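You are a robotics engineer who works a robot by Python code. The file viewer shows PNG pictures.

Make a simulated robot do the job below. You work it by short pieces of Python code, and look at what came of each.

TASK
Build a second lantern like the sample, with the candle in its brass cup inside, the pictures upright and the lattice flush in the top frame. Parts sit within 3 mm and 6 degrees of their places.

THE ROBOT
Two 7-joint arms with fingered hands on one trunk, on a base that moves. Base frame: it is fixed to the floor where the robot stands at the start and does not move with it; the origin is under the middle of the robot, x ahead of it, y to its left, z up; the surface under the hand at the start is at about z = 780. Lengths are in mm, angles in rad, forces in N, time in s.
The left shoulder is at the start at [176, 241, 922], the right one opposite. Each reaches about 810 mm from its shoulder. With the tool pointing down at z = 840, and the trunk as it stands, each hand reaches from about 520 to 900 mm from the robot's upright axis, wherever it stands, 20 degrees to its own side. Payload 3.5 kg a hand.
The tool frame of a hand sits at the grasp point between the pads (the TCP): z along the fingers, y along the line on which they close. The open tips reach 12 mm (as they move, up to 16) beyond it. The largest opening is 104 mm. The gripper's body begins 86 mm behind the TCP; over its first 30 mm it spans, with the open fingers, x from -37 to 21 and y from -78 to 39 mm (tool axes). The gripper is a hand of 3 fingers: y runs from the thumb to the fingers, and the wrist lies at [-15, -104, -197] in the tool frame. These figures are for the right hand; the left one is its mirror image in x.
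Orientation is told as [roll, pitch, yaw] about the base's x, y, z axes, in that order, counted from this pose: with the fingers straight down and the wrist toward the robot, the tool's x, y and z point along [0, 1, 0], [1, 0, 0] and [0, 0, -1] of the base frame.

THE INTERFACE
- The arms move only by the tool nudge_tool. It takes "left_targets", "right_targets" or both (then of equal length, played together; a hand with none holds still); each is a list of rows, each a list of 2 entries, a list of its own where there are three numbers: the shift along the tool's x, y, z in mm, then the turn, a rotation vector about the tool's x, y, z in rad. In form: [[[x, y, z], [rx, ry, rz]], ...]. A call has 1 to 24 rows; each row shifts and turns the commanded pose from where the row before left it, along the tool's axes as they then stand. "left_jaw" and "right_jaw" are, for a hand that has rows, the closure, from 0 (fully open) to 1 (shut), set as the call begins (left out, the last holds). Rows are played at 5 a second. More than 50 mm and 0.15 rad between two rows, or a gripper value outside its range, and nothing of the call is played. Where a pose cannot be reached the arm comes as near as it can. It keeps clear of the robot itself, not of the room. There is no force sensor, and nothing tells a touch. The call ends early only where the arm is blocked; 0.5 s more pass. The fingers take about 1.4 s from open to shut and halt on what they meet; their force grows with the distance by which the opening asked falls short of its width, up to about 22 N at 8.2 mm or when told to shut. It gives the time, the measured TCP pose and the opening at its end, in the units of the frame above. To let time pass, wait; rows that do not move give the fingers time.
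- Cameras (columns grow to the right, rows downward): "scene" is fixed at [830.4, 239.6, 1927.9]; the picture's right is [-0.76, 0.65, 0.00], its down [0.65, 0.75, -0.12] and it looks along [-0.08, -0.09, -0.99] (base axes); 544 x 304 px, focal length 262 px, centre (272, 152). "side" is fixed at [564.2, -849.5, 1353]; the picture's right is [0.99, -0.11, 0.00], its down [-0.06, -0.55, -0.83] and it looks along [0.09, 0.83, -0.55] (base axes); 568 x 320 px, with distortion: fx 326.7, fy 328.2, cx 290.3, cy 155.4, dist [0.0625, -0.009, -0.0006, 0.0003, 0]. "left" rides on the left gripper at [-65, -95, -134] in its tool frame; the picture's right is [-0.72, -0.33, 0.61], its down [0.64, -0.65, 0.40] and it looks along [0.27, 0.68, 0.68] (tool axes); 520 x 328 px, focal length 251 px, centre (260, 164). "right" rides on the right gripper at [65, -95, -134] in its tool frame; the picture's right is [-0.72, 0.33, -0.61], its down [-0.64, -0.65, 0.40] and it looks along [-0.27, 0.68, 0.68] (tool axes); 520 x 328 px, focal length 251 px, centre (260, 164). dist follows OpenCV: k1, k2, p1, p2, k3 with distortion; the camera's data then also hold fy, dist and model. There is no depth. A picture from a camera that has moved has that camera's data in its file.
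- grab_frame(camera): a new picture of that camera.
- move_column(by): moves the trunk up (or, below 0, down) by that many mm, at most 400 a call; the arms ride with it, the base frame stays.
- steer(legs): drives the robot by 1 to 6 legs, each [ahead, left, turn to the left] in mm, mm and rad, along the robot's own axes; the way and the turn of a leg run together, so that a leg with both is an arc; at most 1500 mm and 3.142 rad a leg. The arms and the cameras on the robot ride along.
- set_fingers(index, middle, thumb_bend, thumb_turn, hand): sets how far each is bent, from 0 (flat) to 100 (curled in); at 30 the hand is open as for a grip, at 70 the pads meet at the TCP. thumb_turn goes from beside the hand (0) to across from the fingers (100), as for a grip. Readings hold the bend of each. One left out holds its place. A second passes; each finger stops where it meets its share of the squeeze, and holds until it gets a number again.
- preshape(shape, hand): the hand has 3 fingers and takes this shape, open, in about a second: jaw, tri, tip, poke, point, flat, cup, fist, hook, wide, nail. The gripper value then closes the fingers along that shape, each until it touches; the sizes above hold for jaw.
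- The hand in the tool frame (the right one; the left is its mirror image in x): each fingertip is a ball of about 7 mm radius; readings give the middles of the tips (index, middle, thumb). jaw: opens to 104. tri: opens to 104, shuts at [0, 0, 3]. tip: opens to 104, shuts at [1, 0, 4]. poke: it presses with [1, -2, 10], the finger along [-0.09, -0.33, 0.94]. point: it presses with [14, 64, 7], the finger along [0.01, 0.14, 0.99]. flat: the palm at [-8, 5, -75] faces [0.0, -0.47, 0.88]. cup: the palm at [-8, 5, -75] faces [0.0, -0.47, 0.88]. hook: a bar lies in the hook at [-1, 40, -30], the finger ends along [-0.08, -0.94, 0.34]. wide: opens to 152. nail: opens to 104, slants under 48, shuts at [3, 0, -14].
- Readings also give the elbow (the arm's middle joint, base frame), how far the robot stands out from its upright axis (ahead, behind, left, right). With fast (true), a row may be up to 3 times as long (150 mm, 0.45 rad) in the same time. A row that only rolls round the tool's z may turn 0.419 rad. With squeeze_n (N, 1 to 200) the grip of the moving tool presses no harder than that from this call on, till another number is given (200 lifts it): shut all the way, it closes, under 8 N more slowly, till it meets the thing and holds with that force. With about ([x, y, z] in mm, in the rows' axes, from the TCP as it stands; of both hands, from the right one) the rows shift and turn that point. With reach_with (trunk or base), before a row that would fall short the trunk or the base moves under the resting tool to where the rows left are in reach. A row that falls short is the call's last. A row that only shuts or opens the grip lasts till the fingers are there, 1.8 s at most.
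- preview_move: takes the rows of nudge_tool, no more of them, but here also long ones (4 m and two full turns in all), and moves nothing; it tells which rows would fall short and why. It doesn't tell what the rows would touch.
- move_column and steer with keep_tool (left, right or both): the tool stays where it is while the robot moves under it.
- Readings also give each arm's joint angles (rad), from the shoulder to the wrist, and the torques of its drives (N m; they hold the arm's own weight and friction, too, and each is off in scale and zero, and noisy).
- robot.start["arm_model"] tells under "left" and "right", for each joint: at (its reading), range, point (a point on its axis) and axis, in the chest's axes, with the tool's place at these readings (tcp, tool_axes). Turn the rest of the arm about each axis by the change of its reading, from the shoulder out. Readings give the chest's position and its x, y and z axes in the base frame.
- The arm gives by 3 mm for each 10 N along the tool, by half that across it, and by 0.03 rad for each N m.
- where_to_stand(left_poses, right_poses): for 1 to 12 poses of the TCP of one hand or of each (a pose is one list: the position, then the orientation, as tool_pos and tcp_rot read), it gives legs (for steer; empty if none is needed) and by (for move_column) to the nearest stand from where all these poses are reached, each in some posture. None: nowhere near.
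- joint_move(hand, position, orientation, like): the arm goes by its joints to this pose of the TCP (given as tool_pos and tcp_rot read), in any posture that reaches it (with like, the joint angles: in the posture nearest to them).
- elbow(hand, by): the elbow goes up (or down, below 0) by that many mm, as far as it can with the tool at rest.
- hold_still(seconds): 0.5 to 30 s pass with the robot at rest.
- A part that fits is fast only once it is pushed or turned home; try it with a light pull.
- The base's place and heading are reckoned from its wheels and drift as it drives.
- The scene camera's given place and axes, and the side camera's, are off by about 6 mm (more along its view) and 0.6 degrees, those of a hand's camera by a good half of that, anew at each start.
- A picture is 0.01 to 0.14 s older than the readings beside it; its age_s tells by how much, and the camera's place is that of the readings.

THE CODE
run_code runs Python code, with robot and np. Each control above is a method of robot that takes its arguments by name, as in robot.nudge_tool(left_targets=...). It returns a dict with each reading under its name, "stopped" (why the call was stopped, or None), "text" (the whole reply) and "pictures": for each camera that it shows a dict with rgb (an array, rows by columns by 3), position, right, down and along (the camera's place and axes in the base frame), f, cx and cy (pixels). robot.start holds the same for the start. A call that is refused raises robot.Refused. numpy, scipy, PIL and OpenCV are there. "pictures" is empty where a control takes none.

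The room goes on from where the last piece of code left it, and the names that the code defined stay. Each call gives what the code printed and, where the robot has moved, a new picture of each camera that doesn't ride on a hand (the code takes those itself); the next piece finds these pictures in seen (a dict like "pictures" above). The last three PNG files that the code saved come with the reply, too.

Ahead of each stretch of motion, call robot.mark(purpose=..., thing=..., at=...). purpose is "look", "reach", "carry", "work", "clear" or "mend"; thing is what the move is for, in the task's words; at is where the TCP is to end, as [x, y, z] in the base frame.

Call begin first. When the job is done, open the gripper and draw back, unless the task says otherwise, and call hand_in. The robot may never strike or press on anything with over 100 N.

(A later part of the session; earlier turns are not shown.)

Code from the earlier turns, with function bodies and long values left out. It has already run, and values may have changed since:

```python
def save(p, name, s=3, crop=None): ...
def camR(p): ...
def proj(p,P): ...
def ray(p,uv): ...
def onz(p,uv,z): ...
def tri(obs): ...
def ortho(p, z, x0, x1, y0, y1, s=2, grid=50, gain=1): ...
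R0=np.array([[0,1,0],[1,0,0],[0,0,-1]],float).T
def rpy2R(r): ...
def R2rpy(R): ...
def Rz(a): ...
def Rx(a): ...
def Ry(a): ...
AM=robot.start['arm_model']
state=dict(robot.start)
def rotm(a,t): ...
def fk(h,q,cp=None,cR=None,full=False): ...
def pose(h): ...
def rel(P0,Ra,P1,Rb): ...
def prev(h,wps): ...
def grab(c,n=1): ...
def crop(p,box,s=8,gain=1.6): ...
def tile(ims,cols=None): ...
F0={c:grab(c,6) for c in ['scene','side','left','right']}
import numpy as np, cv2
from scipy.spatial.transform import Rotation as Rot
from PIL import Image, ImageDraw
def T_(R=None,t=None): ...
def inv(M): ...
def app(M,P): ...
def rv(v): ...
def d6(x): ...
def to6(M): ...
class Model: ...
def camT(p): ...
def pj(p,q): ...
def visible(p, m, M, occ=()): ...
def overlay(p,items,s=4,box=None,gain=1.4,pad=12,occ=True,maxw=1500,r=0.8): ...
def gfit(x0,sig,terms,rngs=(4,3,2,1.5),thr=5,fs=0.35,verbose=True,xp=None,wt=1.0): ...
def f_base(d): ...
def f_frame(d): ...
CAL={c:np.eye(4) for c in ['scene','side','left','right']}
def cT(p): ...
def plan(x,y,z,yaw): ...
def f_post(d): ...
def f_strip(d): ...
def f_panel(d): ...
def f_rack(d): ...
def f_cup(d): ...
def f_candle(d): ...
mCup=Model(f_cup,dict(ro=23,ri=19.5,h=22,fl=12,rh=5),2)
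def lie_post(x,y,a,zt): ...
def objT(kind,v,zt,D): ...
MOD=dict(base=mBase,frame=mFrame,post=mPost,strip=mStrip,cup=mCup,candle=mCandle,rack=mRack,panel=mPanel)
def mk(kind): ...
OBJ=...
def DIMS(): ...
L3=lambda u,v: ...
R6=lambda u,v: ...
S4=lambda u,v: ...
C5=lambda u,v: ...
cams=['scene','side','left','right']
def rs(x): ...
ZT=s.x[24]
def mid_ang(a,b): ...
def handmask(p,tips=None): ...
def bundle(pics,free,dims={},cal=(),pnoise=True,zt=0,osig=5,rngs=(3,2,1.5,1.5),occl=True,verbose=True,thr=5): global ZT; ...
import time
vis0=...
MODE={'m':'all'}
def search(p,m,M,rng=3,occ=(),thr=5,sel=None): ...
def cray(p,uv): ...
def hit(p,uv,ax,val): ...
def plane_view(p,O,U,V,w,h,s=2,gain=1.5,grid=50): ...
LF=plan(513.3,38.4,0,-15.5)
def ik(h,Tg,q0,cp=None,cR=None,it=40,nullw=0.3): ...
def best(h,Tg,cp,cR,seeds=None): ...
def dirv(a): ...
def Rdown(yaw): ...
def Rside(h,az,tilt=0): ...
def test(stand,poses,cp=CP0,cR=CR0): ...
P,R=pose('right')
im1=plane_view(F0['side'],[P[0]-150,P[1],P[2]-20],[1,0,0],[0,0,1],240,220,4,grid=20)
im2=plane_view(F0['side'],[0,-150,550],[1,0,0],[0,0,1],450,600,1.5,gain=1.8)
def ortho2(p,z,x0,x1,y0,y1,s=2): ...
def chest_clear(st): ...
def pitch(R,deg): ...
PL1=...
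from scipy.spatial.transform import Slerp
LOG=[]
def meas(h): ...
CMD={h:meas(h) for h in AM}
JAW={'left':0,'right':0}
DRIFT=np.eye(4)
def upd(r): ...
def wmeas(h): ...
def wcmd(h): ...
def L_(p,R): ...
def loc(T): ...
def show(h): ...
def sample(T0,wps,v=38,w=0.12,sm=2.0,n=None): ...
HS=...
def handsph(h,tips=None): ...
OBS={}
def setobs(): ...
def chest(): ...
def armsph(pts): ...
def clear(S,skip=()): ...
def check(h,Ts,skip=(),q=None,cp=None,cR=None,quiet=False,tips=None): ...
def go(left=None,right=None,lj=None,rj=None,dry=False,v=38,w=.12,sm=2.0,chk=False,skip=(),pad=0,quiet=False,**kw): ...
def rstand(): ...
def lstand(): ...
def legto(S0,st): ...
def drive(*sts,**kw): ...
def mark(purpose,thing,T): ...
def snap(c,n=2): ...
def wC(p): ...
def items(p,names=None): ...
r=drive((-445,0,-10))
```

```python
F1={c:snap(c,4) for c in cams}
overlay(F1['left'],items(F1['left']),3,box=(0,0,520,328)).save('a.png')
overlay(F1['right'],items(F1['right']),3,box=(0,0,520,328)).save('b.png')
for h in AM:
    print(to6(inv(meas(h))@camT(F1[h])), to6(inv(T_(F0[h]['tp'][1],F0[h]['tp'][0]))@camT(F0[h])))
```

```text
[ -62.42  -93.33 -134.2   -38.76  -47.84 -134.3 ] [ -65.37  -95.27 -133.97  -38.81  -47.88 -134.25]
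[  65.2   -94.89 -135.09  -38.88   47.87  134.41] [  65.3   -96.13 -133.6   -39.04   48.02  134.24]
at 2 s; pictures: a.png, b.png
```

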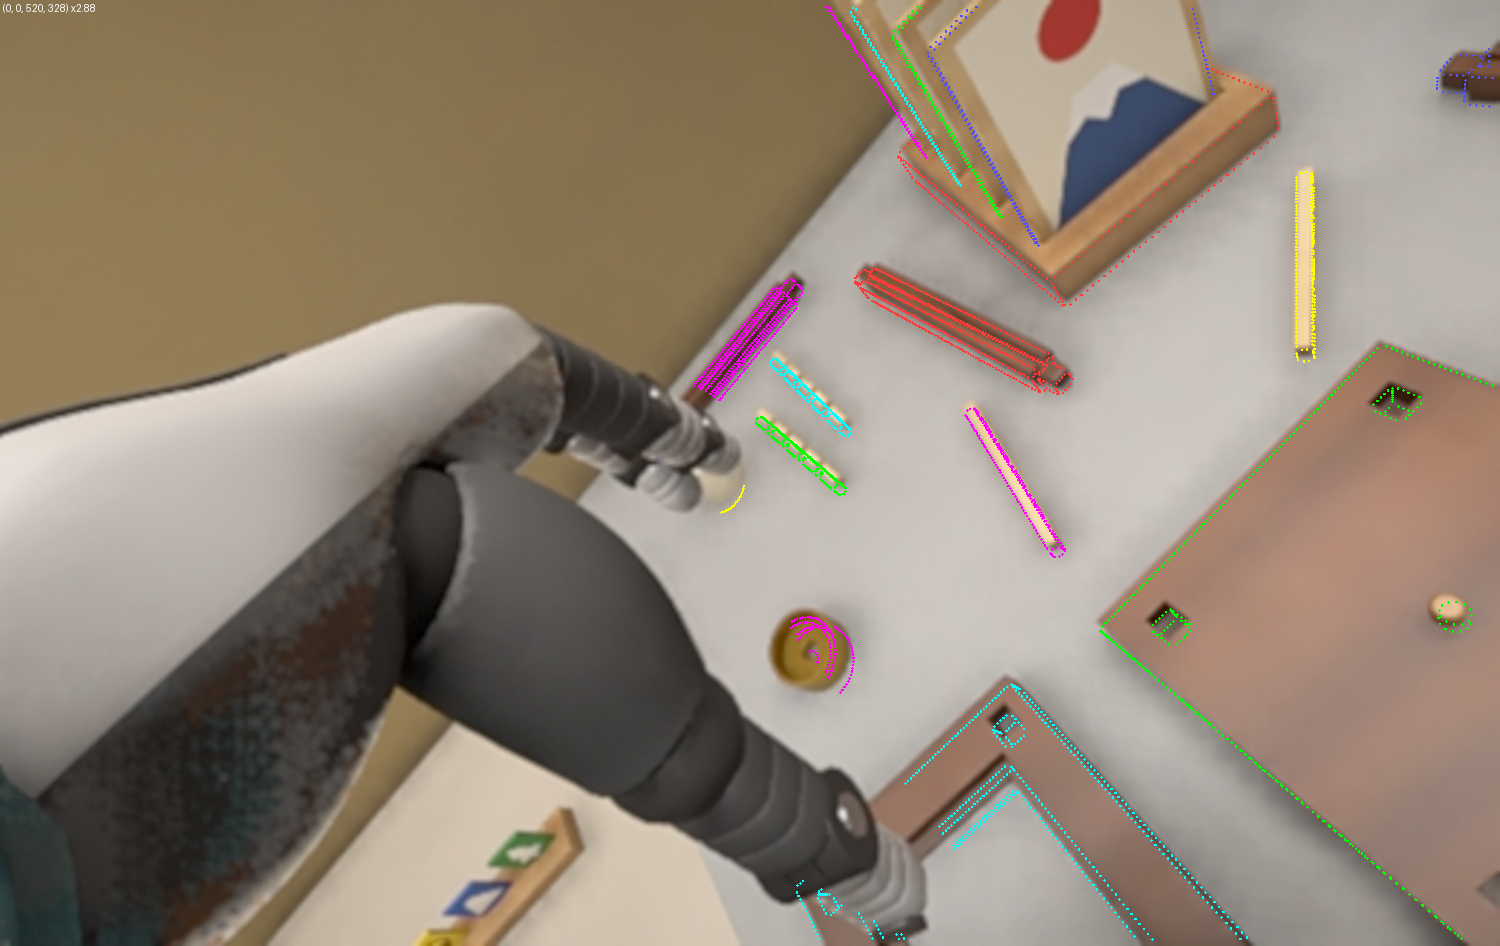

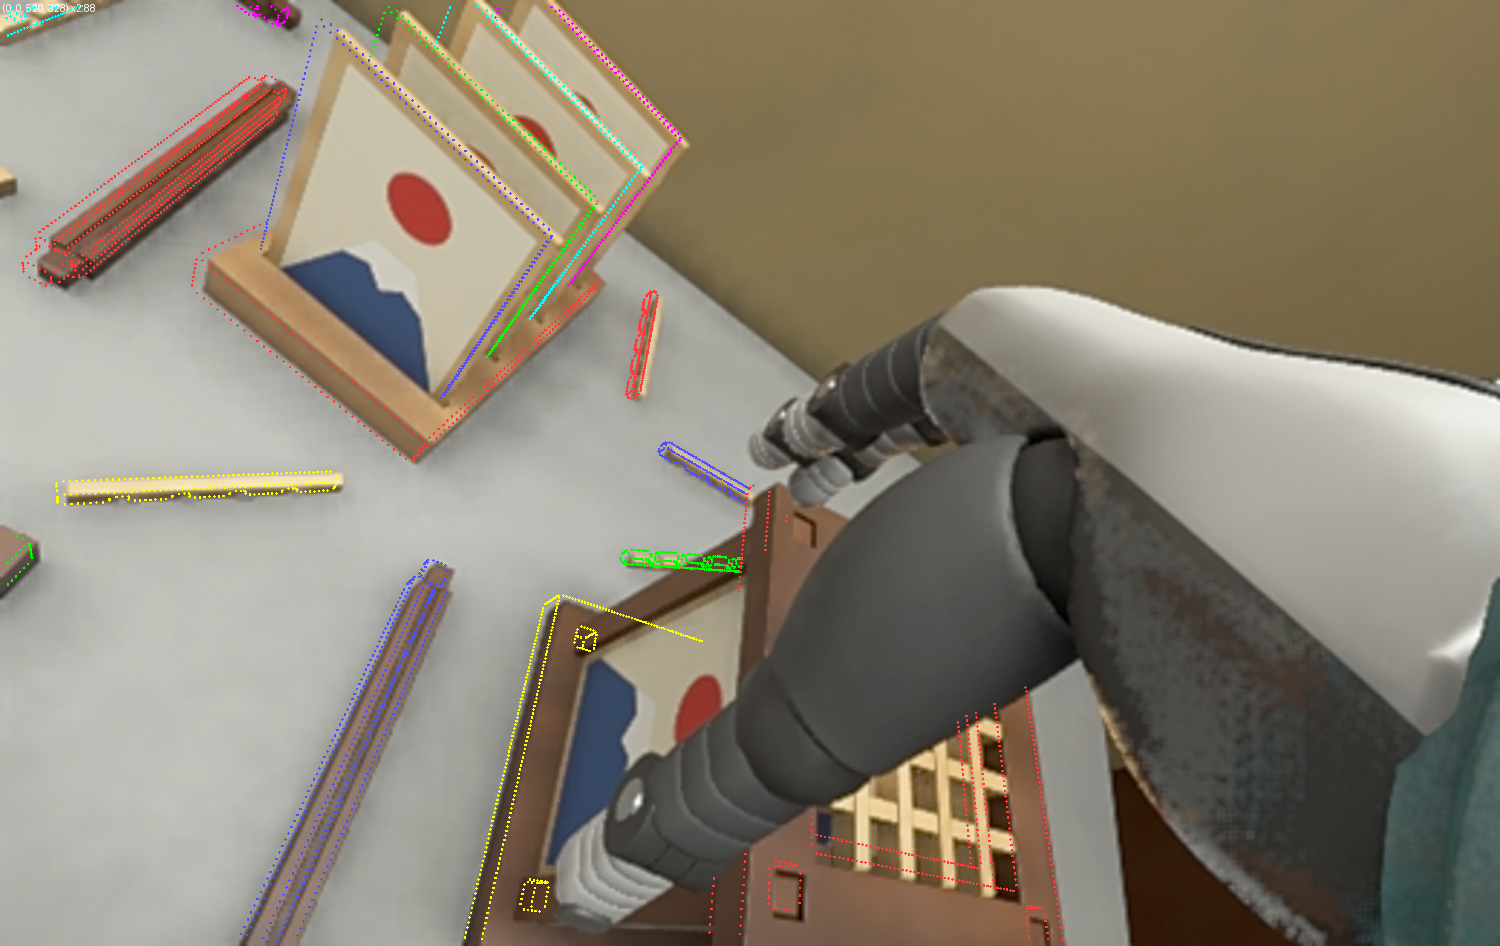

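```python
print(robot.grab_frame(camera='left')['text'])
r=upd(robot.hold_still(seconds=0.5)); print(r['text'])
F1={c:snap(c,4) for c in cams}
for h in AM:
    P,T=fk(h,state[h+'_joint angles'])
    print(to6(inv(meas(h))@camT(F1[h])), to6(inv(T_(T,P))@camT(F1[h])))
```

```text
taken
time_s: 2.4
left_tool_pos: [602.7, 150.0, 1027.4]
left_tcp_rot: [0.0, 0.0, -0.451]
left_opening: 103.6
left_shape: jaw
left_bend: [30.0, 30.0, 30.0, 97.0]
left_fingertips: [[-5.2, 58.1, 2.7], [10.8, 58.9, 4.1], [-0.8, -58.9, 2.2]]
left_joint angles: [2.628, 0.869, -1.059, 2.025, 1.766, -2.011, 1.192]
left_joint torques: [7.4, -3.09, 2.98, -3.06, -0.44, 0.27, -0.03]
left_elbow: [593.2, 418.7, 1055.2]
right_tool_pos: [503.1, -225.7, 1048.6]
right_tcp_rot: [0.0, -0.001, -0.451]
right_opening: 103.6
right_shape: jaw
right_bend: [30.0, 30.0, 30.0, 97.0]
right_fingertips: [[6.0, 58.1, 1.9], [-11.0, 58.5, 3.6], [0.1, -59.8, 1.0]]
right_joint angles: [2.557, 0.599, -1.075, 1.719, 1.536, -2.011, 1.087]
right_joint torques: [10.42, -0.31, 5.35, -1.89, -0.43, 0.22, -0.09]
right_elbow: [270.0, -364.1, 1066.5]
trunk travel left (down, up): [-25.0, 729.0]
robot x, y, heading: [84.6, 160.3, -0.456]
stands out: [620.0, 240.0, 527.0, 464.0]
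chest position: [228.7, 91.0, 930.3]
chest axes: [[0.808, -0.3928, -0.4392], [0.4372, 0.8994, 0.0], [0.395, -0.192, 0.8984]]
[ -62.42  -93.33 -134.2   -38.74  -47.83 -134.3 ] [ -64.11  -93.42 -134.66  -38.72  -47.74 -134.4 ]
[  65.2   -94.89 -134.99  -38.9    47.85  134.41] [  64.68  -95.4  -134.44  -38.83   47.99  134.4 ]
at 2 s; pictures: scene, side
```

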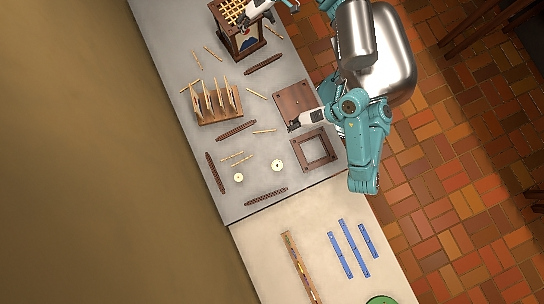

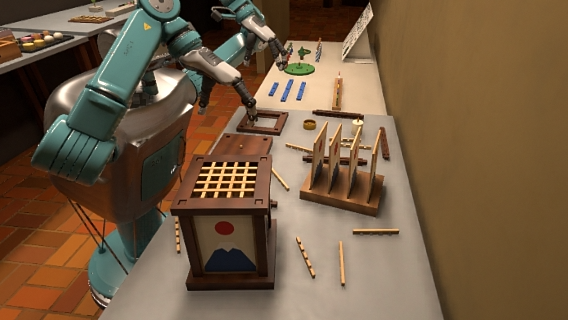

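```python
Rm=Rot.from_rotvec(np.radians([-38.85,47.9,134.33])).as_matrix(); Rml=Rot.from_rotvec(np.radians([-38.85,-47.9,-134.33])).as_matrix()
MNT={'right':T_(Rm,[65,-95,-134]),'left':T_(Rml,[-65,-95,-134])}
def avgT(Ts,w=None):
    w=np.ones(len(Ts)) if w is None else np.array(w,float)
    return T_(Rot.from_matrix([T[:3,:3] for T in Ts]).mean(w).as_matrix(),np.average([T[:3,3] for T in Ts],0,w))
STAND=[0]; DR={0:np.zeros(3)}; DRC={0:np.array([513.,38.])}
def drT(k,x=None):
    x=DR[k] if x is None else x; c=DRC[k]; return T_(None,[c[0]+x[0],c[1]+x[1],0])@T_(Rz(x[2]))@T_(None,[-c[0],-c[1],0])
def newstand():
    k=STAND[0]+1; DR[k]=DR[k-1].copy(); DRC[k]=DRC[0]; STAND[0]=k
def setdrift():
    global DRIFT; DRIFT=drT(STAND[0])
def fuse(p,st):
    h=p['cam']; cp=np.array(st['chest position']); cR=Rot.from_matrix(np.array(st['chest axes']).T).as_matrix(); P,T=fk(h,st[h+'_joint angles'],cp,cR)
    p['est']=[camT(p)@inv(MNT[h]),T_(rpy2R(st[h+'_tcp_rot']),st[h+'_tool_pos']),T_(T,P)]
    p['tool']=avgT(p['est'],[1,1,.5]); p['cT0']=p['tool']@MNT[h]
def cT(p): return (p['cT0'] if 'cT0' in p else camT(p))@CAL[p['cam']]
PICS=[]
def snap(c,n=2):
    p=grab(c,n)
    if c in AM:
        fuse(p,state); p['mask']=handmask(p); p['stand']=STAND[0]; p['tips']=np.array(state[c+'_fingertips']); p['q']=state[c+'_joint angles']; p['cmd']=CMD[c].copy(); PICS.append(p)
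    return p
def wC(p): return (drT(p['stand']) if 'stand' in p else np.eye(4))@cT(p)@d6(p.get('dn',np.zeros(6)))
def handmask(p,tips=None):
    h=p['cam']; m=np.zeros(p['rgb'].shape[:2],np.uint8); fx=(lambda u:u) if h=='right' else (lambda u:520-u)
    cv2.fillPoly(m,[np.array([(fx(u),v) for u,v in [(316,108),(338,94),(372,100),(420,112),(520,128),(520,328),(408,328),(380,280),(368,232),(335,240),(300,200),(312,150)]],np.int32)],1)
    tips=np.array(state[h+'_fingertips'] if tips is None else tips); uv=pj(p,app(inv(MNT[h]@CAL[h]),tips))
    for k,(b,r0,r1) in enumerate([((322,125),15,11),((322,142),14,11),((325,190),44,13)]):
        b=np.array([fx(b[0]),b[1]],float)
        for t in np.linspace(0,1,25): cv2.circle(m,tuple(int(a) for a in b*(1-t)+uv[k]*t),int(r0*(1-t)+r1*t+2),1,-1)
    return m>0
OCC=('panel','rack','sframe','candle','base')
def bundle(pics,free=(),dims={},cal=(),pnoise=True,zt=0,osig=5,rngs=(3,2,1.5,1.5),occl=True,verbose=True,thr=5,drift=(),mode='auto',ns=(.5,.06)):
    global ZT
    MODE['m']=mode; P=Par(); P.add('zt',ZT,zt)
    for n in free:
        k,v=OBJ[n]; P.add(n,v,[osig,osig,0 if k in('cup','candle') else 3]+[3]*(len(v)-3))
    for k,ds in dims.items():
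        for d in ds: P.add((k,d),MOD[k].dims[d],1.0)
    for c in cal: P.add(c,to6(CAL[c]),[4,4,6,.4,.4,.4] if c in('scene','side') else [2,2,3,.25,.25,.25],prior=0)
    for k in drift: P.add(('dr',k),DR[k],[8,8,1])
    for i,(p,_) in enumerate(pics):
        if pnoise and p['cam'] in AM: P.add(('n',i),p.get('dn',np.zeros(6)),[ns[0]]*3+[ns[1]]*3,prior=0)
        if 'cT0' not in p: p['cT0']=camT(p)
    oc=[o for o in OBJ if OBJ[o][0] in OCC] if occl else []; need=set(oc)|{n for _,ns_ in pics for n in ns_}
    def terms(x):
        D=DIMS(); dd={}
        for k,ds in dims.items(): dd[k]={d:P.get(x,(k,d))[0] for d in ds}; D[k].update(dd[k])
        z=P.get(x,'zt')[0]; W={n:objT(OBJ[n][0],P.get(x,n) if n in P.k else OBJ[n][1],z,D) for n in need}; out=[]
        for i,(p,names) in enumerate(pics):
            C=p['cT0']@(d6(P.get(x,p['cam'])) if p['cam'] in P.k else CAL[p['cam']])
            if ('n',i) in P.k: C=C@d6(P.get(x,('n',i)))
            if 'stand' in p: C=drT(p['stand'],P.get(x,('dr',p['stand'])) if ('dr',p['stand']) in P.k else None)@C
            Ci=inv(C); its={n:(MOD[mk(OBJ[n][0])],Ci@W[n]) for n in set(names)|set(oc)}
            for n in names: out.append((p,its[n][0],its[n][1],dd.get(mk(OBJ[n][0])),[its[o] for o in oc if o!=n]))
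        return out
    x,sd=gfit(P.x,P.sig,terms,rngs=rngs,xp=P.xp,verbose=verbose,thr=thr)
    ZT=P.get(x,'zt')[0]
    for n in free: OBJ[n]=(OBJ[n][0],list(P.get(x,n)))
    for c in cal: CAL[c]=d6(P.get(x,c))
    for k in drift: DR[k]=P.get(x,('dr',k))
    for i,(p,_) in enumerate(pics):
        if ('n',i) in P.k: p['dn']=P.get(x,('n',i))
    setdrift()
    if verbose:
        print('; '.join('%s %s±%.2f'%(k,P.get(x,k),P.get(sd,k)[0]) for k in P.k if not(isinstance(k,tuple) and k[0]=='n' and verbose<2)))
for h in AM: fuse(F0[h],robot.start); F0[h]['stand']=0
newstand()
for h in AM: CMD[h]=meas(h)
F1={c:snap(c,4) for c in cams}
vis1=[(F1['left'],['base','frame','A','C','s1','s2','s3','s4','cup','rack']),(F1['right'],['C','D','s4','s5','rack','sframe'])]
bundle(vis1,drift=[1],rngs=(7,5,3),mode='sil',pnoise=False)
bundle(vis1,drift=[1],rngs=(3,2,1.5),verbose=2)
sh=lambda T,dz: T_(None,[0,0,dz])@T
Tc=plan(*OBJ['cup'][1][:2],795,0)@T_(Rdown(-15.5-25))
go(left=[sh(Tc,70)],dry=True)
```

```text
fit 263:0.31 208:0.06 112:0.28 173:0.15 170:1.33 170:1.28 134:0.83 132:1.01 45:0.45 114:0.07 175:0.07 148:0.24 127:0.42 112:0.53 114:0.21 122:0.22
zt [783.33]±0.00; ('dr', 1) [-1.74  1.97  0.67]±0.05
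fit 351:0.29 412:0.14 395:0.38 455:0.14 196:0.12 196:0.11 181:0.22 181:0.20 170:0.29 202:0.08 607:0.26 413:0.30 184:0.14 185:0.28 201:0.07 357:0.31
zt [783.33]±0.00; ('dr', 1) [-1.56  2.65  0.6 ]±0.39; ('n', 0) [-0.11  0.07 -0.06  0.03  0.07 -0.09]±0.33; ('n', 1) [ 0.34 -0.13 -0.21 -0.02  0.03 -0.02]±0.32
left 8 rows ikerr 0 margin (np.float64(0.07), 6, 0) q [ 2.24  1.24 -1.34  1.96  1.51 -1.37  0.48] elb [-66. 460. 954.] {}
arm-arm 220.0
every row is in reach
at 2 s; pictures: scene, side
```

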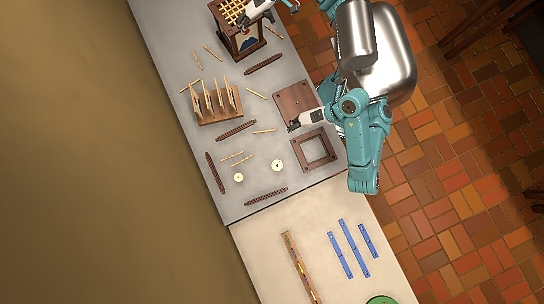

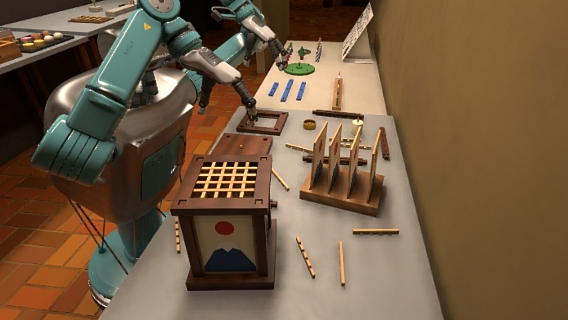

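```python
Tc=plan(*OBJ['cup'][1][:2],798,0)@T_(Rdown(-15.5-40))
mark('reach','brass cup',Tc)
r=go(left=[sh(Tc,50)],lj=0.3,chk=True); print(r['text'])
p=snap('left',3); P2=p
overlay(p,items(p),3,box=(0,0,520,328)).save('a.png')
print([to6(inv(p['cmd'])@e) for e in p['est']])
```

```text
left 9 rows ikerr 0 margin (np.float64(0.07), 6, 0) q [ 2.15  1.26 -1.31  1.89  1.65 -1.28  0.14] elb [-70. 463. 944.] {}
arm-arm 220.0
left at [197.24 211.55 846.  ] rpy [  0.     0.   -39.82] err(tool) [ 1.93  0.82  2.    0.    0.   -0.18] open 74.2 q [ 2.08  1.26 -1.2   1.89  1.63 -1.32  0.14] elb [-68. 464. 934.]
time_s: 4.7
left_tool_pos: [763.0, 184.3, 846.0]
left_tcp_rot: [0.0, 0.0, -0.976]
left_opening: 74.2
left_shape: jaw
left_bend: [42.0, 42.0, 41.0, 99.0]
left_fingertips: [[-6.2, 43.0, 4.0], [10.7, 42.9, 3.8], [-0.1, -43.2, 2.9]]
left_joint angles: [2.077, 1.257, -1.204, 1.89, 1.634, -1.316, 0.138]
left_joint torques: [8.9, -1.41, 5.46, -0.4, -0.02, 0.58, 0.0]
left_elbow: [578.4, 499.9, 933.9]
right_tool_pos: [503.1, -225.7, 1048.6]
right_tcp_rot: [0.0, -0.001, -0.451]
right_opening: 103.6
right_shape: jaw
right_bend: [30.0, 30.0, 30.0, 97.0]
right_fingertips: [[6.0, 58.1, 1.9], [-11.0, 58.5, 3.6], [0.1, -59.8, 1.0]]
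right_joint angles: [2.564, 0.597, -1.073, 1.716, 1.538, -2.014, 1.087]
right_joint torques: [10.72, -0.34, 5.67, -1.94, -0.43, 0.28, -0.05]
right_elbow: [273.6, -362.0, 1067.2]
left joints allow a turn about the tool's z of: [2.269, -3.142]
trunk travel left (down, up): [-25.0, 729.0]
robot x, y, heading: [84.6, 160.3, -0.456]
stands out: [669.0, 240.0, 588.0, 464.0]
chest position: [228.6, 90.3, 928.7]
chest axes: [[0.8068, -0.3923, -0.4418], [0.4373, 0.8993, 0.0], [0.3973, -0.1932, 0.8971]]
[array([ 2.47,  0.25,  0.1 , -0.  , -0.18, -0.32]), array([ 1.93,  0.82,  2.  ,  0.  ,  0.  , -0.18]), array([ 0.85, -0.14,  0.44, -0.04, -0.06, -0.27])]
at 5 s; pictures: scene, side, a.png
```

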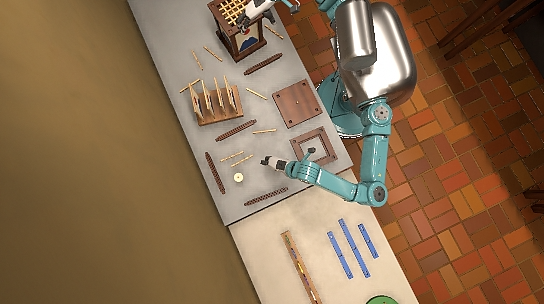

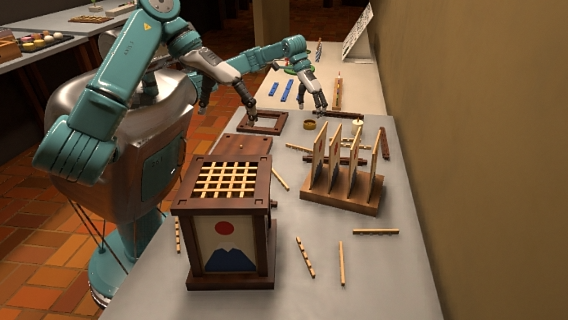

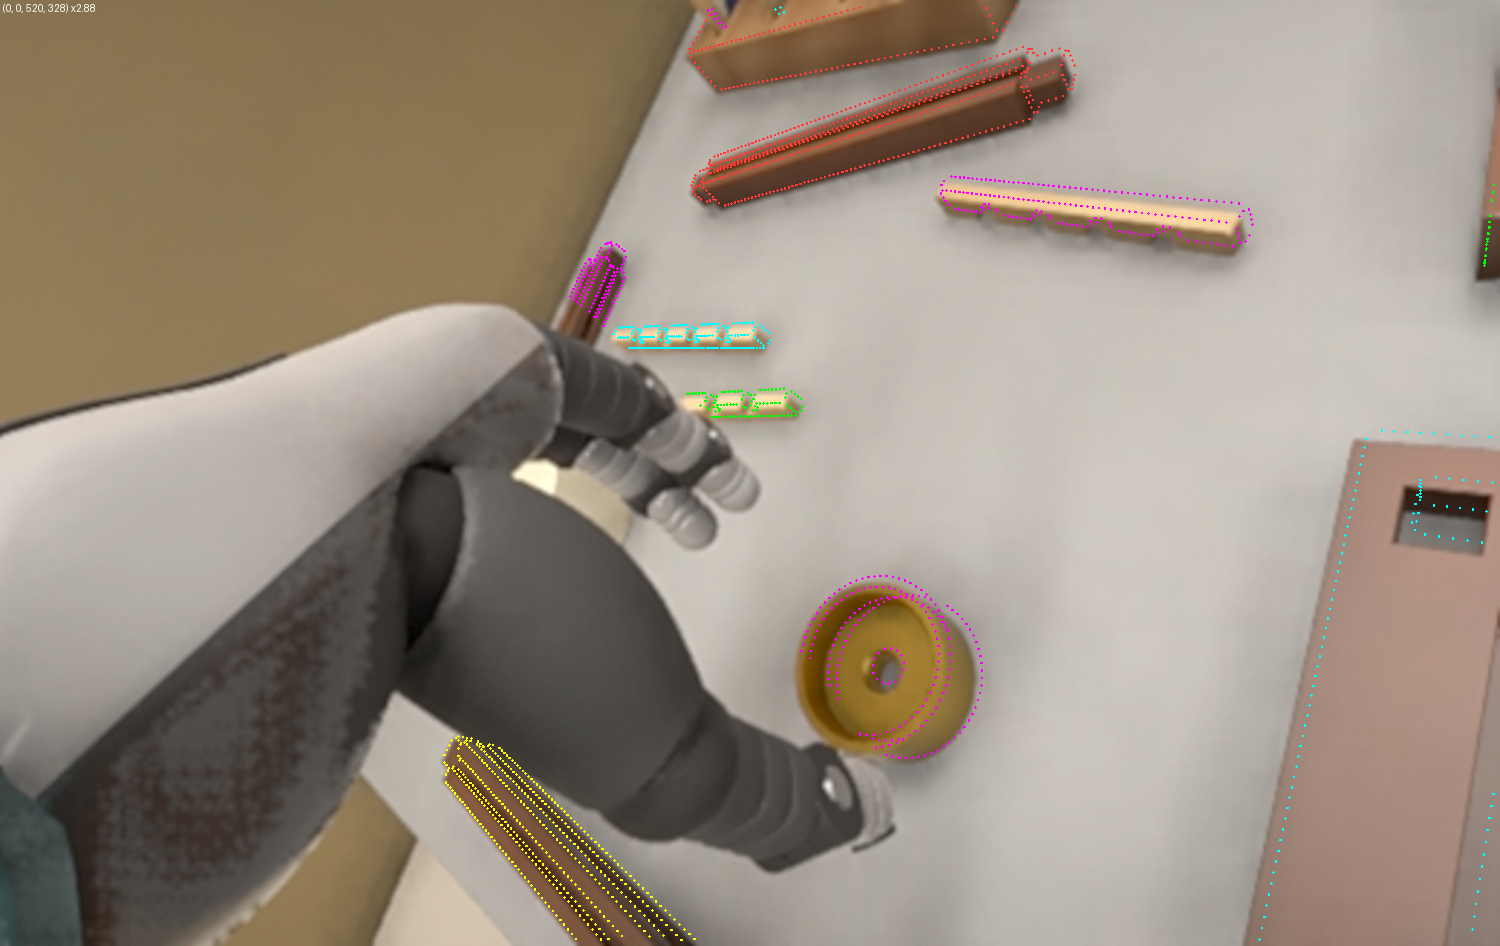

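```python
v2=[(P2,['frame','B','C','s1','s2','s3','cup','rack'])]
bundle(v2,rngs=(8,5,3),mode='sil',ns=(4,.5),verbose=2)
bundle(v2,rngs=(3,2),ns=(4,.5),verbose=2)
ALLD=dict(base=['a','c','m','t','pr','ph'],frame=['a','c','m','t','o','i','r'],post=['w','L','tw','tl'],strip=['L','w','h','p'],cup=['ro','ri','h','fl','rh'],candle=['r','h'],panel=['W','H','t'],rack=['a','b','h'])
t0=time.time()
VIS=vis0+vis1+v2
bundle(VIS,[n for n in OBJ if n!='sbase'],dims=ALLD,cal=cams,zt=3,drift=[1],rngs=(3,2,2,1.5),verbose=2); print(time.time()-t0)
overlay(P2,items(P2),3,box=(0,0,520,328)).save('a.png')
```

```text
fit 80:0.17 113:0.08 172:0.11 51:0.19 101:0.16 114:0.60 60:0.66 67:0.16
zt [783.33]±0.00; ('n', 0) [ 1.83 -1.71 -2.24  0.01 -0.12 -0.11]±0.24
fit 131:0.31 476:0.41 474:0.30 90:0.16 173:0.17 182:0.20 189:0.63 112:0.19
zt [783.33]±0.00; ('n', 0) [ 1.68 -1.95 -2.33 -0.02 -0.11 -0.11]±0.19
fit 390:0.10 1038:0.15 586:0.38 626:0.40 458:0.26 191:0.14 191:0.19 184:0.15 138:0.16 249:0.47 87:0.24 77:0.13 233:0.06 617:0.23 595:0.20 305:0.15 198:0.11 199:0.14 186:0.13 187:0.08 218:0.16 90:0.14 191:0.16 193:0.25 109:0.39 100:0.76 67:0.25 214:0.08 1095:0.16 609:0.51 166:0.16 191:0.11 184:0.33 201:0.17 199:0.34 227:0.28 232:0.10 222:0.49 211:0.34 208:0.40 217:0.52 1054:0.20 691:0.15 1163:0.18 624:0.33 602:0.17 470:0.13 487:0.21 208:0.20 207:0.21 175:0.20 184:0.20 185:0.08 203:0.30 230:0.18 352:0.15 412:0.12 396:0.37 454:0.16 199:0.11 199:0.11 184:0.10 184:0.19 174:0.32 202:0.12 614:0.23 414:0.28 188:0.15 188:0.10 202:0.07 361:0.20 129:0.13 474:0.37 473:0.26 89:0.14 172:0.14 185:0.13 199:0.12 112:0.10
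zt [782.06]±1.43; base [513.17  38.3  -15.51]±0.83; frame [593.25 239.72 -17.54]±0.96; A [ 983.02   40.38 -105.57]±0.99; B [880.47 260.32 -19.96]±1.14; C [795.78 -44.19 -13.48]±0.82; D [ 508.76 -202.01  -11.28]±0.88; s1 [860.95  75.46 -12.37]±0.90; s2 [882.07  31.84 -17.6 ]±0.90; s3 [703.35  39.28 -33.73]±0.81; s4 [ 620.1  -113.22  -68.46]±0.78; s5 [ 823.79 -337.75   -5.69]±1.05; s6 [ 723.38 -412.51 -101.75]±1.06; s7 [ 649.26 -388.04  -79.76]±1.01; s8 [ 368.59 -289.09  -79.22]±1.09; cup [759.11 189.78   0.  ]±0.92; candle [916.14 124.02   0.  ]±1.10; rack [ 785.76 -180.35  -27.17]±0.83; p1 [ 723.16 -148.07  -27.05    6.83]±0.86; p2 [ 760.03 -166.69  -26.93    3.9 ]±0.88; p3 [ 805.5  -188.52  -27.76    3.71]±0.91; p4 [ 849.44 -211.6   -27.14    4.22]±0.96; sframe [ 503.62 -362.05   -6.67  208.46]±0.99; ('base', 'a') [169.07]±0.28; ('base', 'c') [63.73]±0.12; ('base', 'm') [12.27]±0.14; ('base', 't') [23.07]±0.25; ('base', 'pr') [4.]±0.13; ('base', 'ph') [10.04]±0.46; ('frame', 'a') [159.19]±0.26; ('frame', 'c') [63.65]±0.11; ('frame', 'm') [12.73]±0.10; ('frame', 't') [14.97]±0.12; ('frame', 'o') [107.01]±0.19; ('frame', 'i') [91.88]±0.21; ('frame', 'r') [11.48]±0.12; ('post', 'w') [17.48]±0.05; ('post', 'L') [168.38]±0.40; ('post', 'tw') [11.34]±0.15; ('post', 'tl') [13.02]±0.19; ('strip', 'L') [105.64]±0.29; ('strip', 'w') [6.12]±0.06; ('strip', 'h') [11.09]±0.10; ('strip', 'p') [21.95]±0.13; ('cup', 'ro') [23.72]±0.10; ('cup', 'ri') [20.75]±0.11; ('cup', 'h') [20.22]±0.25; ('cup', 'fl') [8.93]±0.26; ('cup', 'rh') [5.48]±0.12; ('candle', 'r') [19.26]±0.24; ('candle', 'h') [44.]±0.43; ('panel', 'W') [116.16]±0.39; ('panel', 'H') [165.57]±0.84; ('panel', 't') [2.99]±0.48; ('rack', 'a') [198.54]±0.42; ('rack', 'b') [139.29]±0.26; ('rack', 'h') [28.93]±0.13; scene [-0.33 -0.11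  3.33  0.19 -0.   -0.18]±3.19; side [-2.28 -2.59 -3.87  0.21  0.37  0.34]±1.73; left [ 0.53 -2.55  1.67 -0.27 -0.12  0.42]±1.12; right [1.18 0.59 1.81 0.26 0.06 0.  ]±1.11; ('dr', 1) [-1.57  2.41  0.68]±0.65; ('n', 0) [ 0.13  0.02  0.33 -0.06 -0.03  0.04]±0.41; ('n', 1) [-0.3   0.28  0.02  0.04  0.01  0.02]±0.41; ('n', 4) [-0.32  0.18  0.45  0.    0.02  0.01]±0.38; ('n', 5) [ 0.37 -0.24  0.03 -0.03 -0.01 -0.02]±0.41; ('n', 6) [ 0.23 -0.37 -0.74  0.04  0.01 -0.03]±0.40
37.64832520484924
at 5 s; pictures: a.png
```

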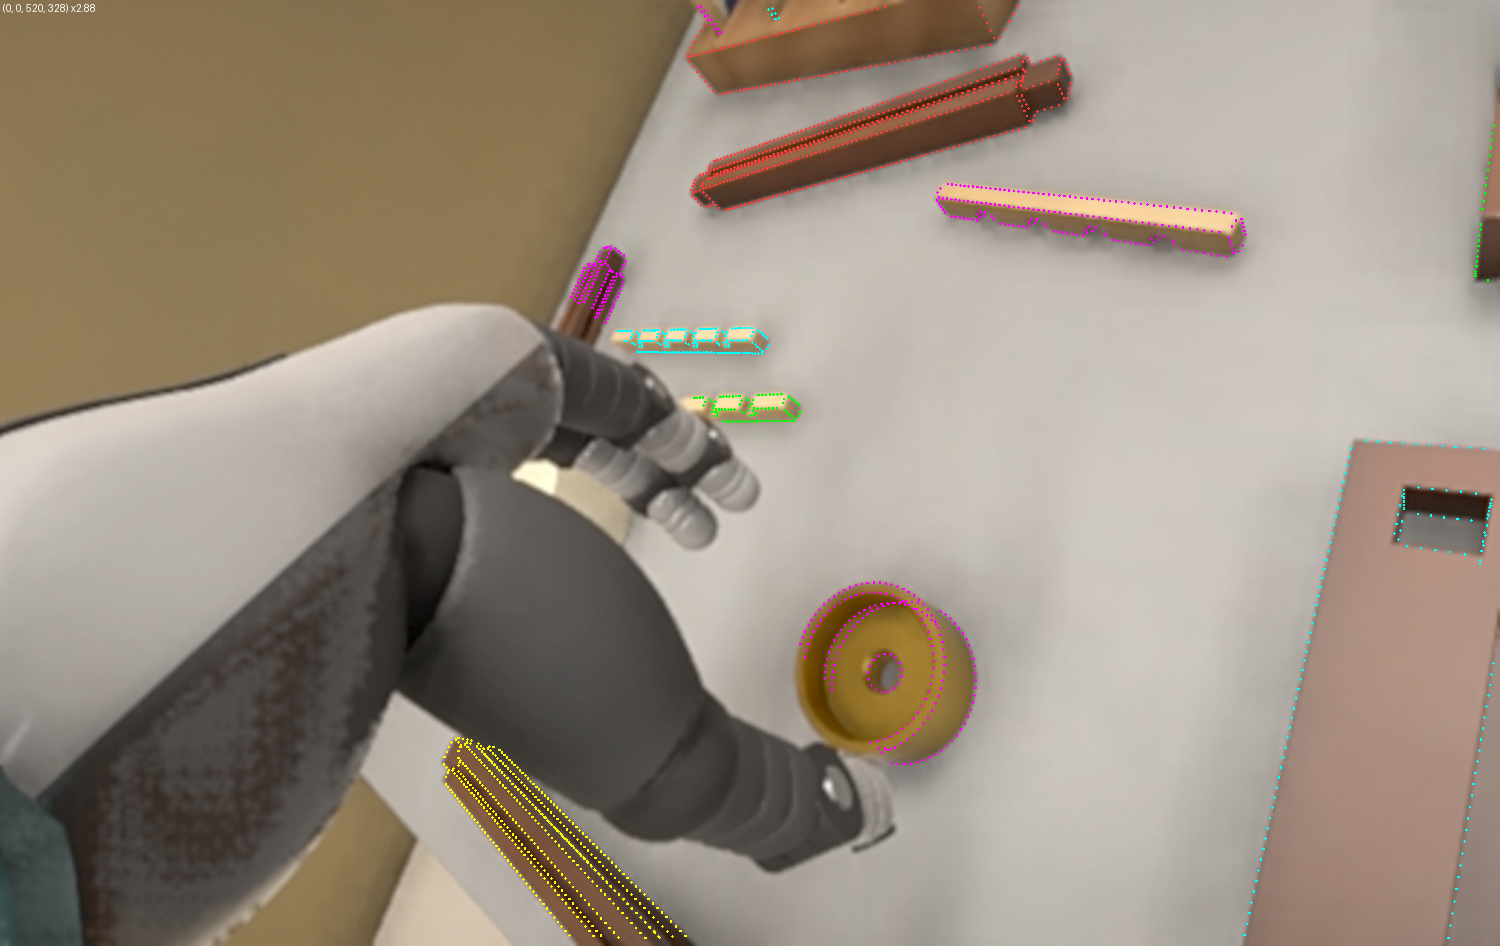

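```python
def tipview(p,tips=None,s=8,r=7):
    h=p['cam']; tips=np.array(p['tips'] if tips is None else tips); q=app(inv(MNT[h]@CAL[h]),tips); uv=pj(p,q)
    box=(int(uv[:,0].min()-30),int(uv[:,1].min()-25),int(uv[:,0].max()+30),min(328,int(uv[:,1].max()+25))); im=crop(p,box,s,1.3); d=ImageDraw.Draw(im)
    for c in q:
        n=c/np.linalg.norm(c); a=np.cross(n,[0,0,1.]); a/=np.linalg.norm(a); b=np.cross(n,a); t=np.linspace(0,2*np.pi,40)
        for u,v in (pj(p,c+r*(np.cos(t)[:,None]*a+np.sin(t)[:,None]*b))-box[:2])*s: d.ellipse([u-1,v-1,u+1,v+1],fill=(0,255,0))
    return im
tile([tipview(P2,s=6),tipview(F1['right'],s=5)]).save('a.png')
```

```text
at 5 s; pictures: a.png
```

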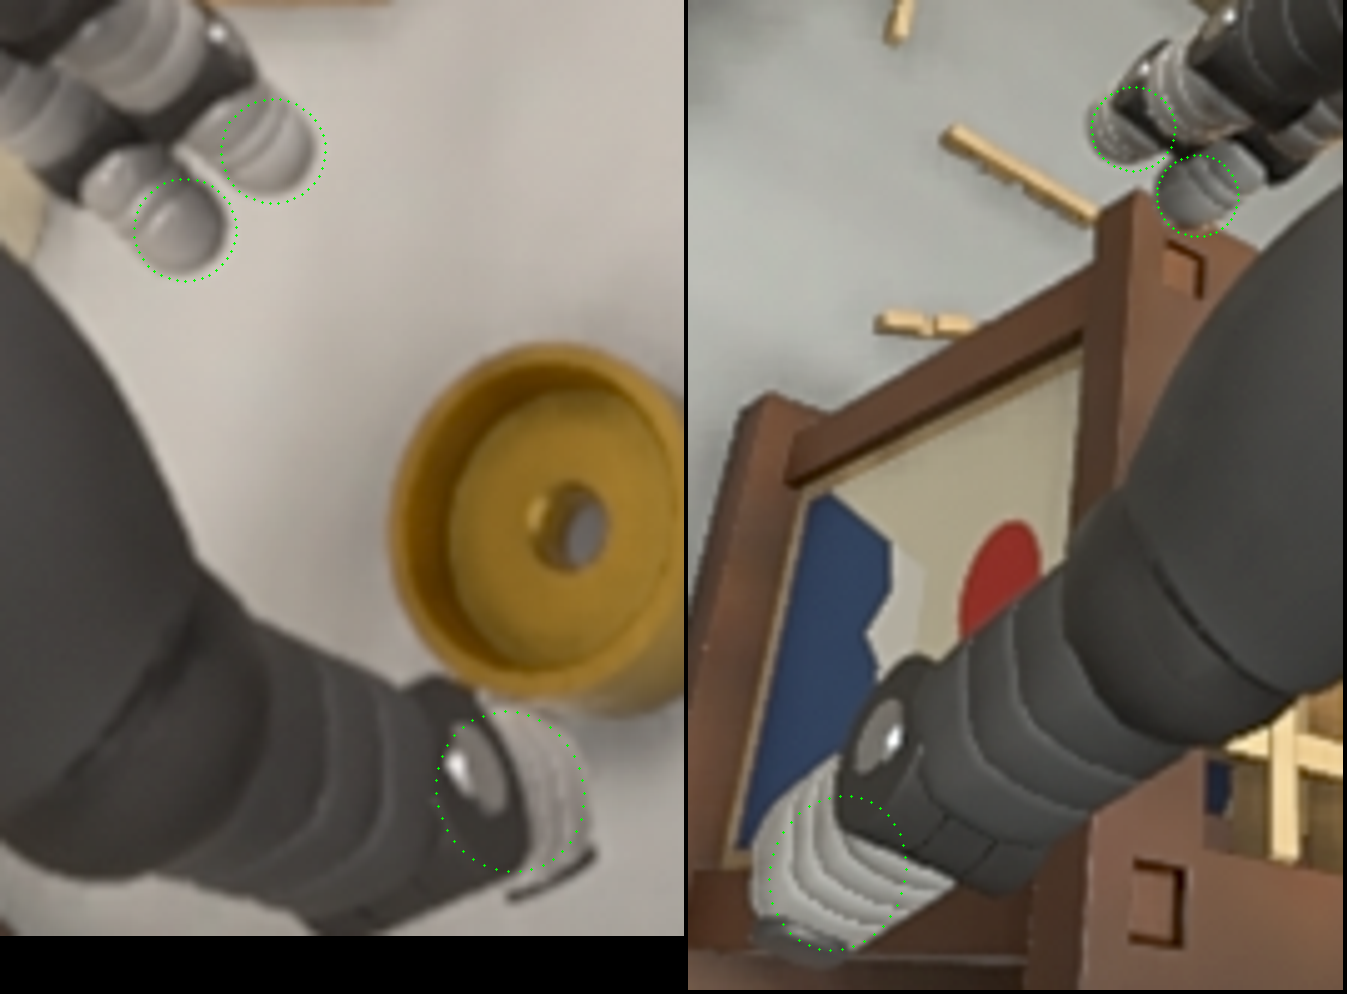

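```python
def cur(p): return wC(p)@inv(MNT[p['cam']]@CAL[p['cam']])
def E_(p):  # maps wanted true pose -> command, from the offset seen in picture p
    return drT(p['stand'])@p['cmd']@inv(cur(p))
def grip(h,val,n=1,**kw):
    r=upd(robot.nudge_tool(**{h+'_targets':[[[0,0,0],[0,0,0]]]*n,h+'_jaw':float(val)},**kw)); JAW[h]=val; show(h); print('tips',np.array(state[h+'_fingertips']).ravel(),'bend',state[h+'_bend']); return r
def W_(p,R): return T_(LF[:3,:3]@R,p)    # world position, lantern-frame orientation
Tc=W_([*OBJ['cup'][1][:2],797.5],Rdown(-40))@T_(None,[-2.3,0,0])
E=E_(P2); print(to6(inv(cur(P2))@Tc))
go(left=[E@Tc],v=22)
grip('left',1)
P3=snap('left',3); overlay(P3,items(P3),3,box=(0,0,520,328)).save('a.png')
```

```text
[-1.87  0.18 50.08  0.04  0.12  0.32]
left at [194.74 207.92 798.4 ] rpy [ -0.06  -0.06 -40.32] err(tool) [-0.46  1.26 -0.49 -0.1  -0.18  0.07] open 74.2 q [ 1.96  1.3  -1.24  1.95  1.57 -1.19  0.14] elb [-78. 468. 923.]
left at [194.65 207.89 798.7 ] rpy [ -0.06  -0.06 -40.32] err(tool) [-0.55  1.21 -0.79 -0.1  -0.18  0.07] open 40.8 q [ 1.96  1.3  -1.24  1.95  1.57 -1.19  0.14] elb [-78. 468. 923.]
tips [ -6.3  25.6   3.8  10.8  27.    4.2   0.8 -28.8   3.2] bend [56.0, 55.0, 53.0, 100.0]
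at 8 s; pictures: scene, side, a.png
```

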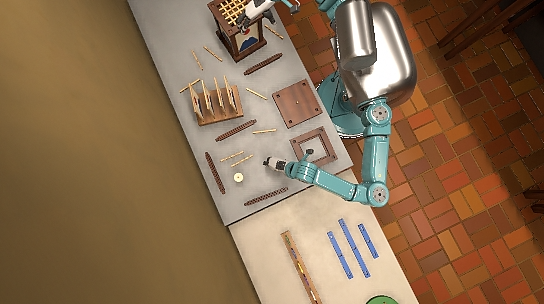

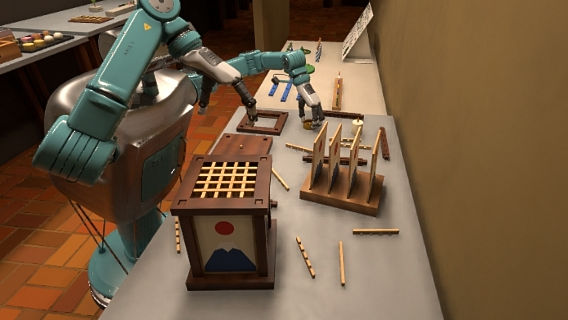

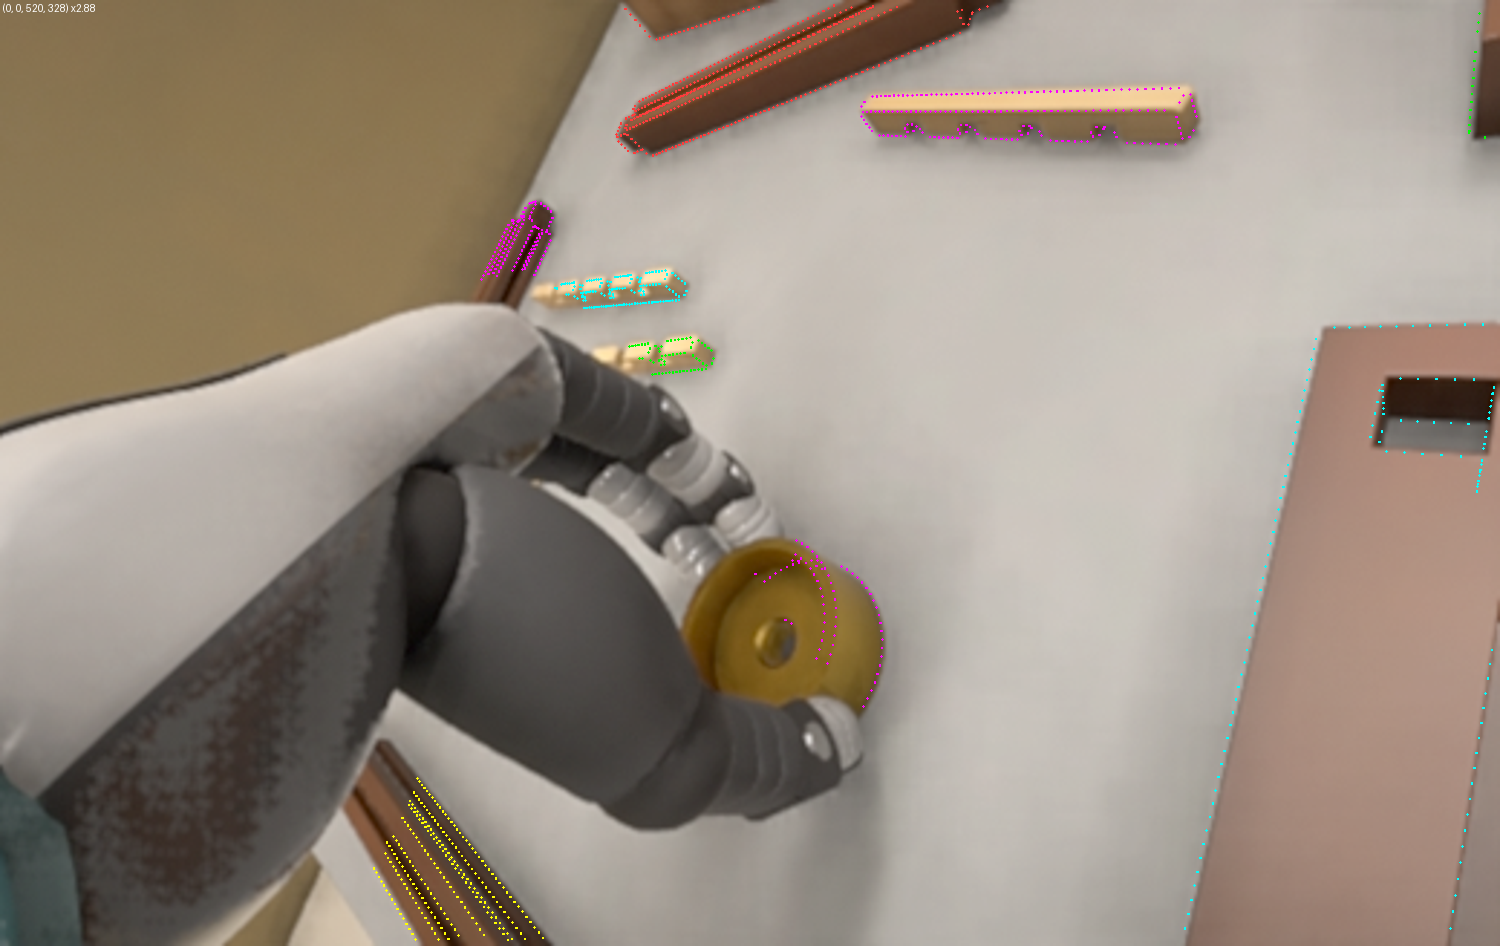

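```python
def handmask(p,tips=None):
    h=p['cam']; m=np.zeros(p['rgb'].shape[:2],np.uint8); fx=(lambda u:u) if h=='right' else (lambda u:520-u)
    cv2.fillPoly(m,[np.array([(fx(u),v) for u,v in [(322,112),(340,98),(372,102),(420,116),(520,134),(520,328),(410,328),(384,280),(370,228),(335,235),(310,200),(335,160),(322,150)]],np.int32)],1)
    tips=np.array(p['tips'] if tips is None else tips); q=app(inv(MNT[h]@CAL[h]),tips); uv=pj(p,q); zone=m.copy()
    for k,b in enumerate([(322,125),(325,145),(325,215)]):
        b=np.array([fx(b[0]),b[1]],float); rt=p['f']*7.3/q[k,2]
        for t in np.linspace(0,1,25):
            c_=tuple(int(round(a)) for a in b*(1-t)+uv[k]*t+[0,(-7 if k<2 else 18)*np.sin(np.pi*t)])
            if k<2 or t>.85: cv2.circle(m,c_,int(round(rt+(1 if t>.8 else 3))),1,-1)
            cv2.circle(zone,c_,int((26 if k<2 else 62)*(1-t)+24*t),1,-1)
    a=cv2.GaussianBlur(p['rgb'],(3,3),0).astype(int); dk=(a.max(2)-a.min(2)<.16*a.max(2)+4)&(a.max(2)<125)&(zone>0)
    dk=cv2.morphologyEx(dk.astype(np.uint8),cv2.MORPH_OPEN,np.ones((4,4),np.uint8))
    return cv2.dilate((m|dk),np.ones((3,3),np.uint8))>0
def snap(c,n=2):
    p=grab(c,n)
    if c in AM:
        fuse(p,state); p['tips']=np.array(state[c+'_fingertips']); p['mask']=handmask(p); p['stand']=STAND[0]; p['q']=state[c+'_joint angles']; p['cmd']=CMD[c].copy(); PICS.append(p)
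    return p
for p in PICS: p['mask']=handmask(p)
v3=[(P3,['frame','B','C','s1','s2','s3'])]
bundle(v3,verbose=2)
def fitrel(p,m,M0,sig=(3,3,3,3,3,3),rngs=(3,2,1.5),mode='all',occ=(),sel=None,verbose=True,thr=5):
    MODE['m']=mode; x,sd=gfit(np.zeros(6),sig,lambda x:[(p,m,M0@d6(x),None,occ,sel)],rngs=rngs,verbose=verbose,thr=thr)
    if verbose: print('d',x,'sd',sd)
    return M0@d6(x)
TC=lambda h: MNT[h]@CAL[h]
Mc=fitrel(P3,mCup,items(P3,['cup'])[0][1],(2,2,.5,1,1,0)); G=TC('left')@Mc; print('cup in tool',G[:3,3],G[:3,2])
Wbase=lambda: objT('base',OBJ['base'][1],ZT,DIMS())
Tp=W_(Wbase()[:3,3]+[0,0,18],Rdown(-85))@T_(None,-G[:3,3])
mark('carry','brass cup',Tp)
T0=wcmd('left'); wps=[sh(T0,60),sh(Tp,22),(Tp,15)]
go(left=wps,dry=True)
```

```text
fit 112:0.09 242:0.17 369:0.20 59:0.27 168:0.17 186:0.18
zt [782.06]±0.00; ('n', 0) [-0.6   0.51 -0.06  0.01 -0.03 -0.1 ]±0.14
fit 110:0.18
d [-0.08  1.22  0.27  0.04  0.05  0.  ] sd [0.32 0.21 0.4  0.58 0.43 0.  ]
cup in tool [ 3.59 -1.42 16.85] [-0.  0. -1.]
left 13 rows ikerr 0 margin (np.float64(0.18), 4, 11) q [ 2.11  0.82 -1.17  2.34  1.77 -1.23  0.27] elb [ 23. 368. 949.] {('table', 'hand'): (15, 0, 16), ('base', 'hand'): (24, 12, 16)}
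arm-arm 224.0
every row is in reach
at 8 s; pictures: scene, side
```

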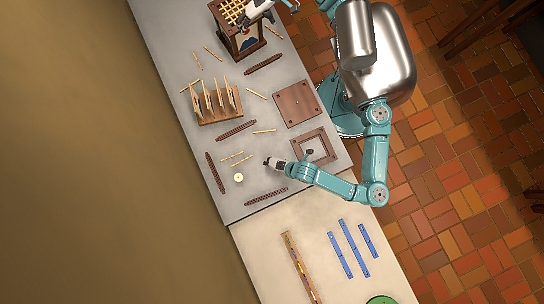

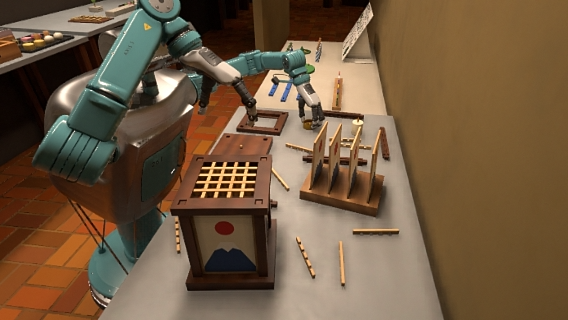

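```python
go(left=wps)
P4=snap('left',3)
its=items(P4,['base','s3','s4','D','rack'])+[(mCup,Mc)]
overlay(P4,its,3,box=(0,0,520,328)).save('a.png')
print([to6(inv(P4['cmd'])@e) for e in P4['est']])
```

```text
left at [ -3.49  -0.67 839.8 ] rpy [  0.23   0.06 -84.72] err(tool) [ 0.16 -1.17  0.18  0.06  0.23 -0.28] open 37.3 q [ 2.12  0.83 -1.19  2.34  1.76 -1.22  0.27] elb [ 21. 370. 954.]
[array([ 0.76, -1.5 , -1.83,  0.09,  0.23, -0.12]), array([ 0.16, -1.17,  0.18,  0.06,  0.23, -0.28]), array([ 0.18, -0.9 , -0.44,  0.07,  0.28, -0.17])]
at 11 s; pictures: scene, side, a.png
```

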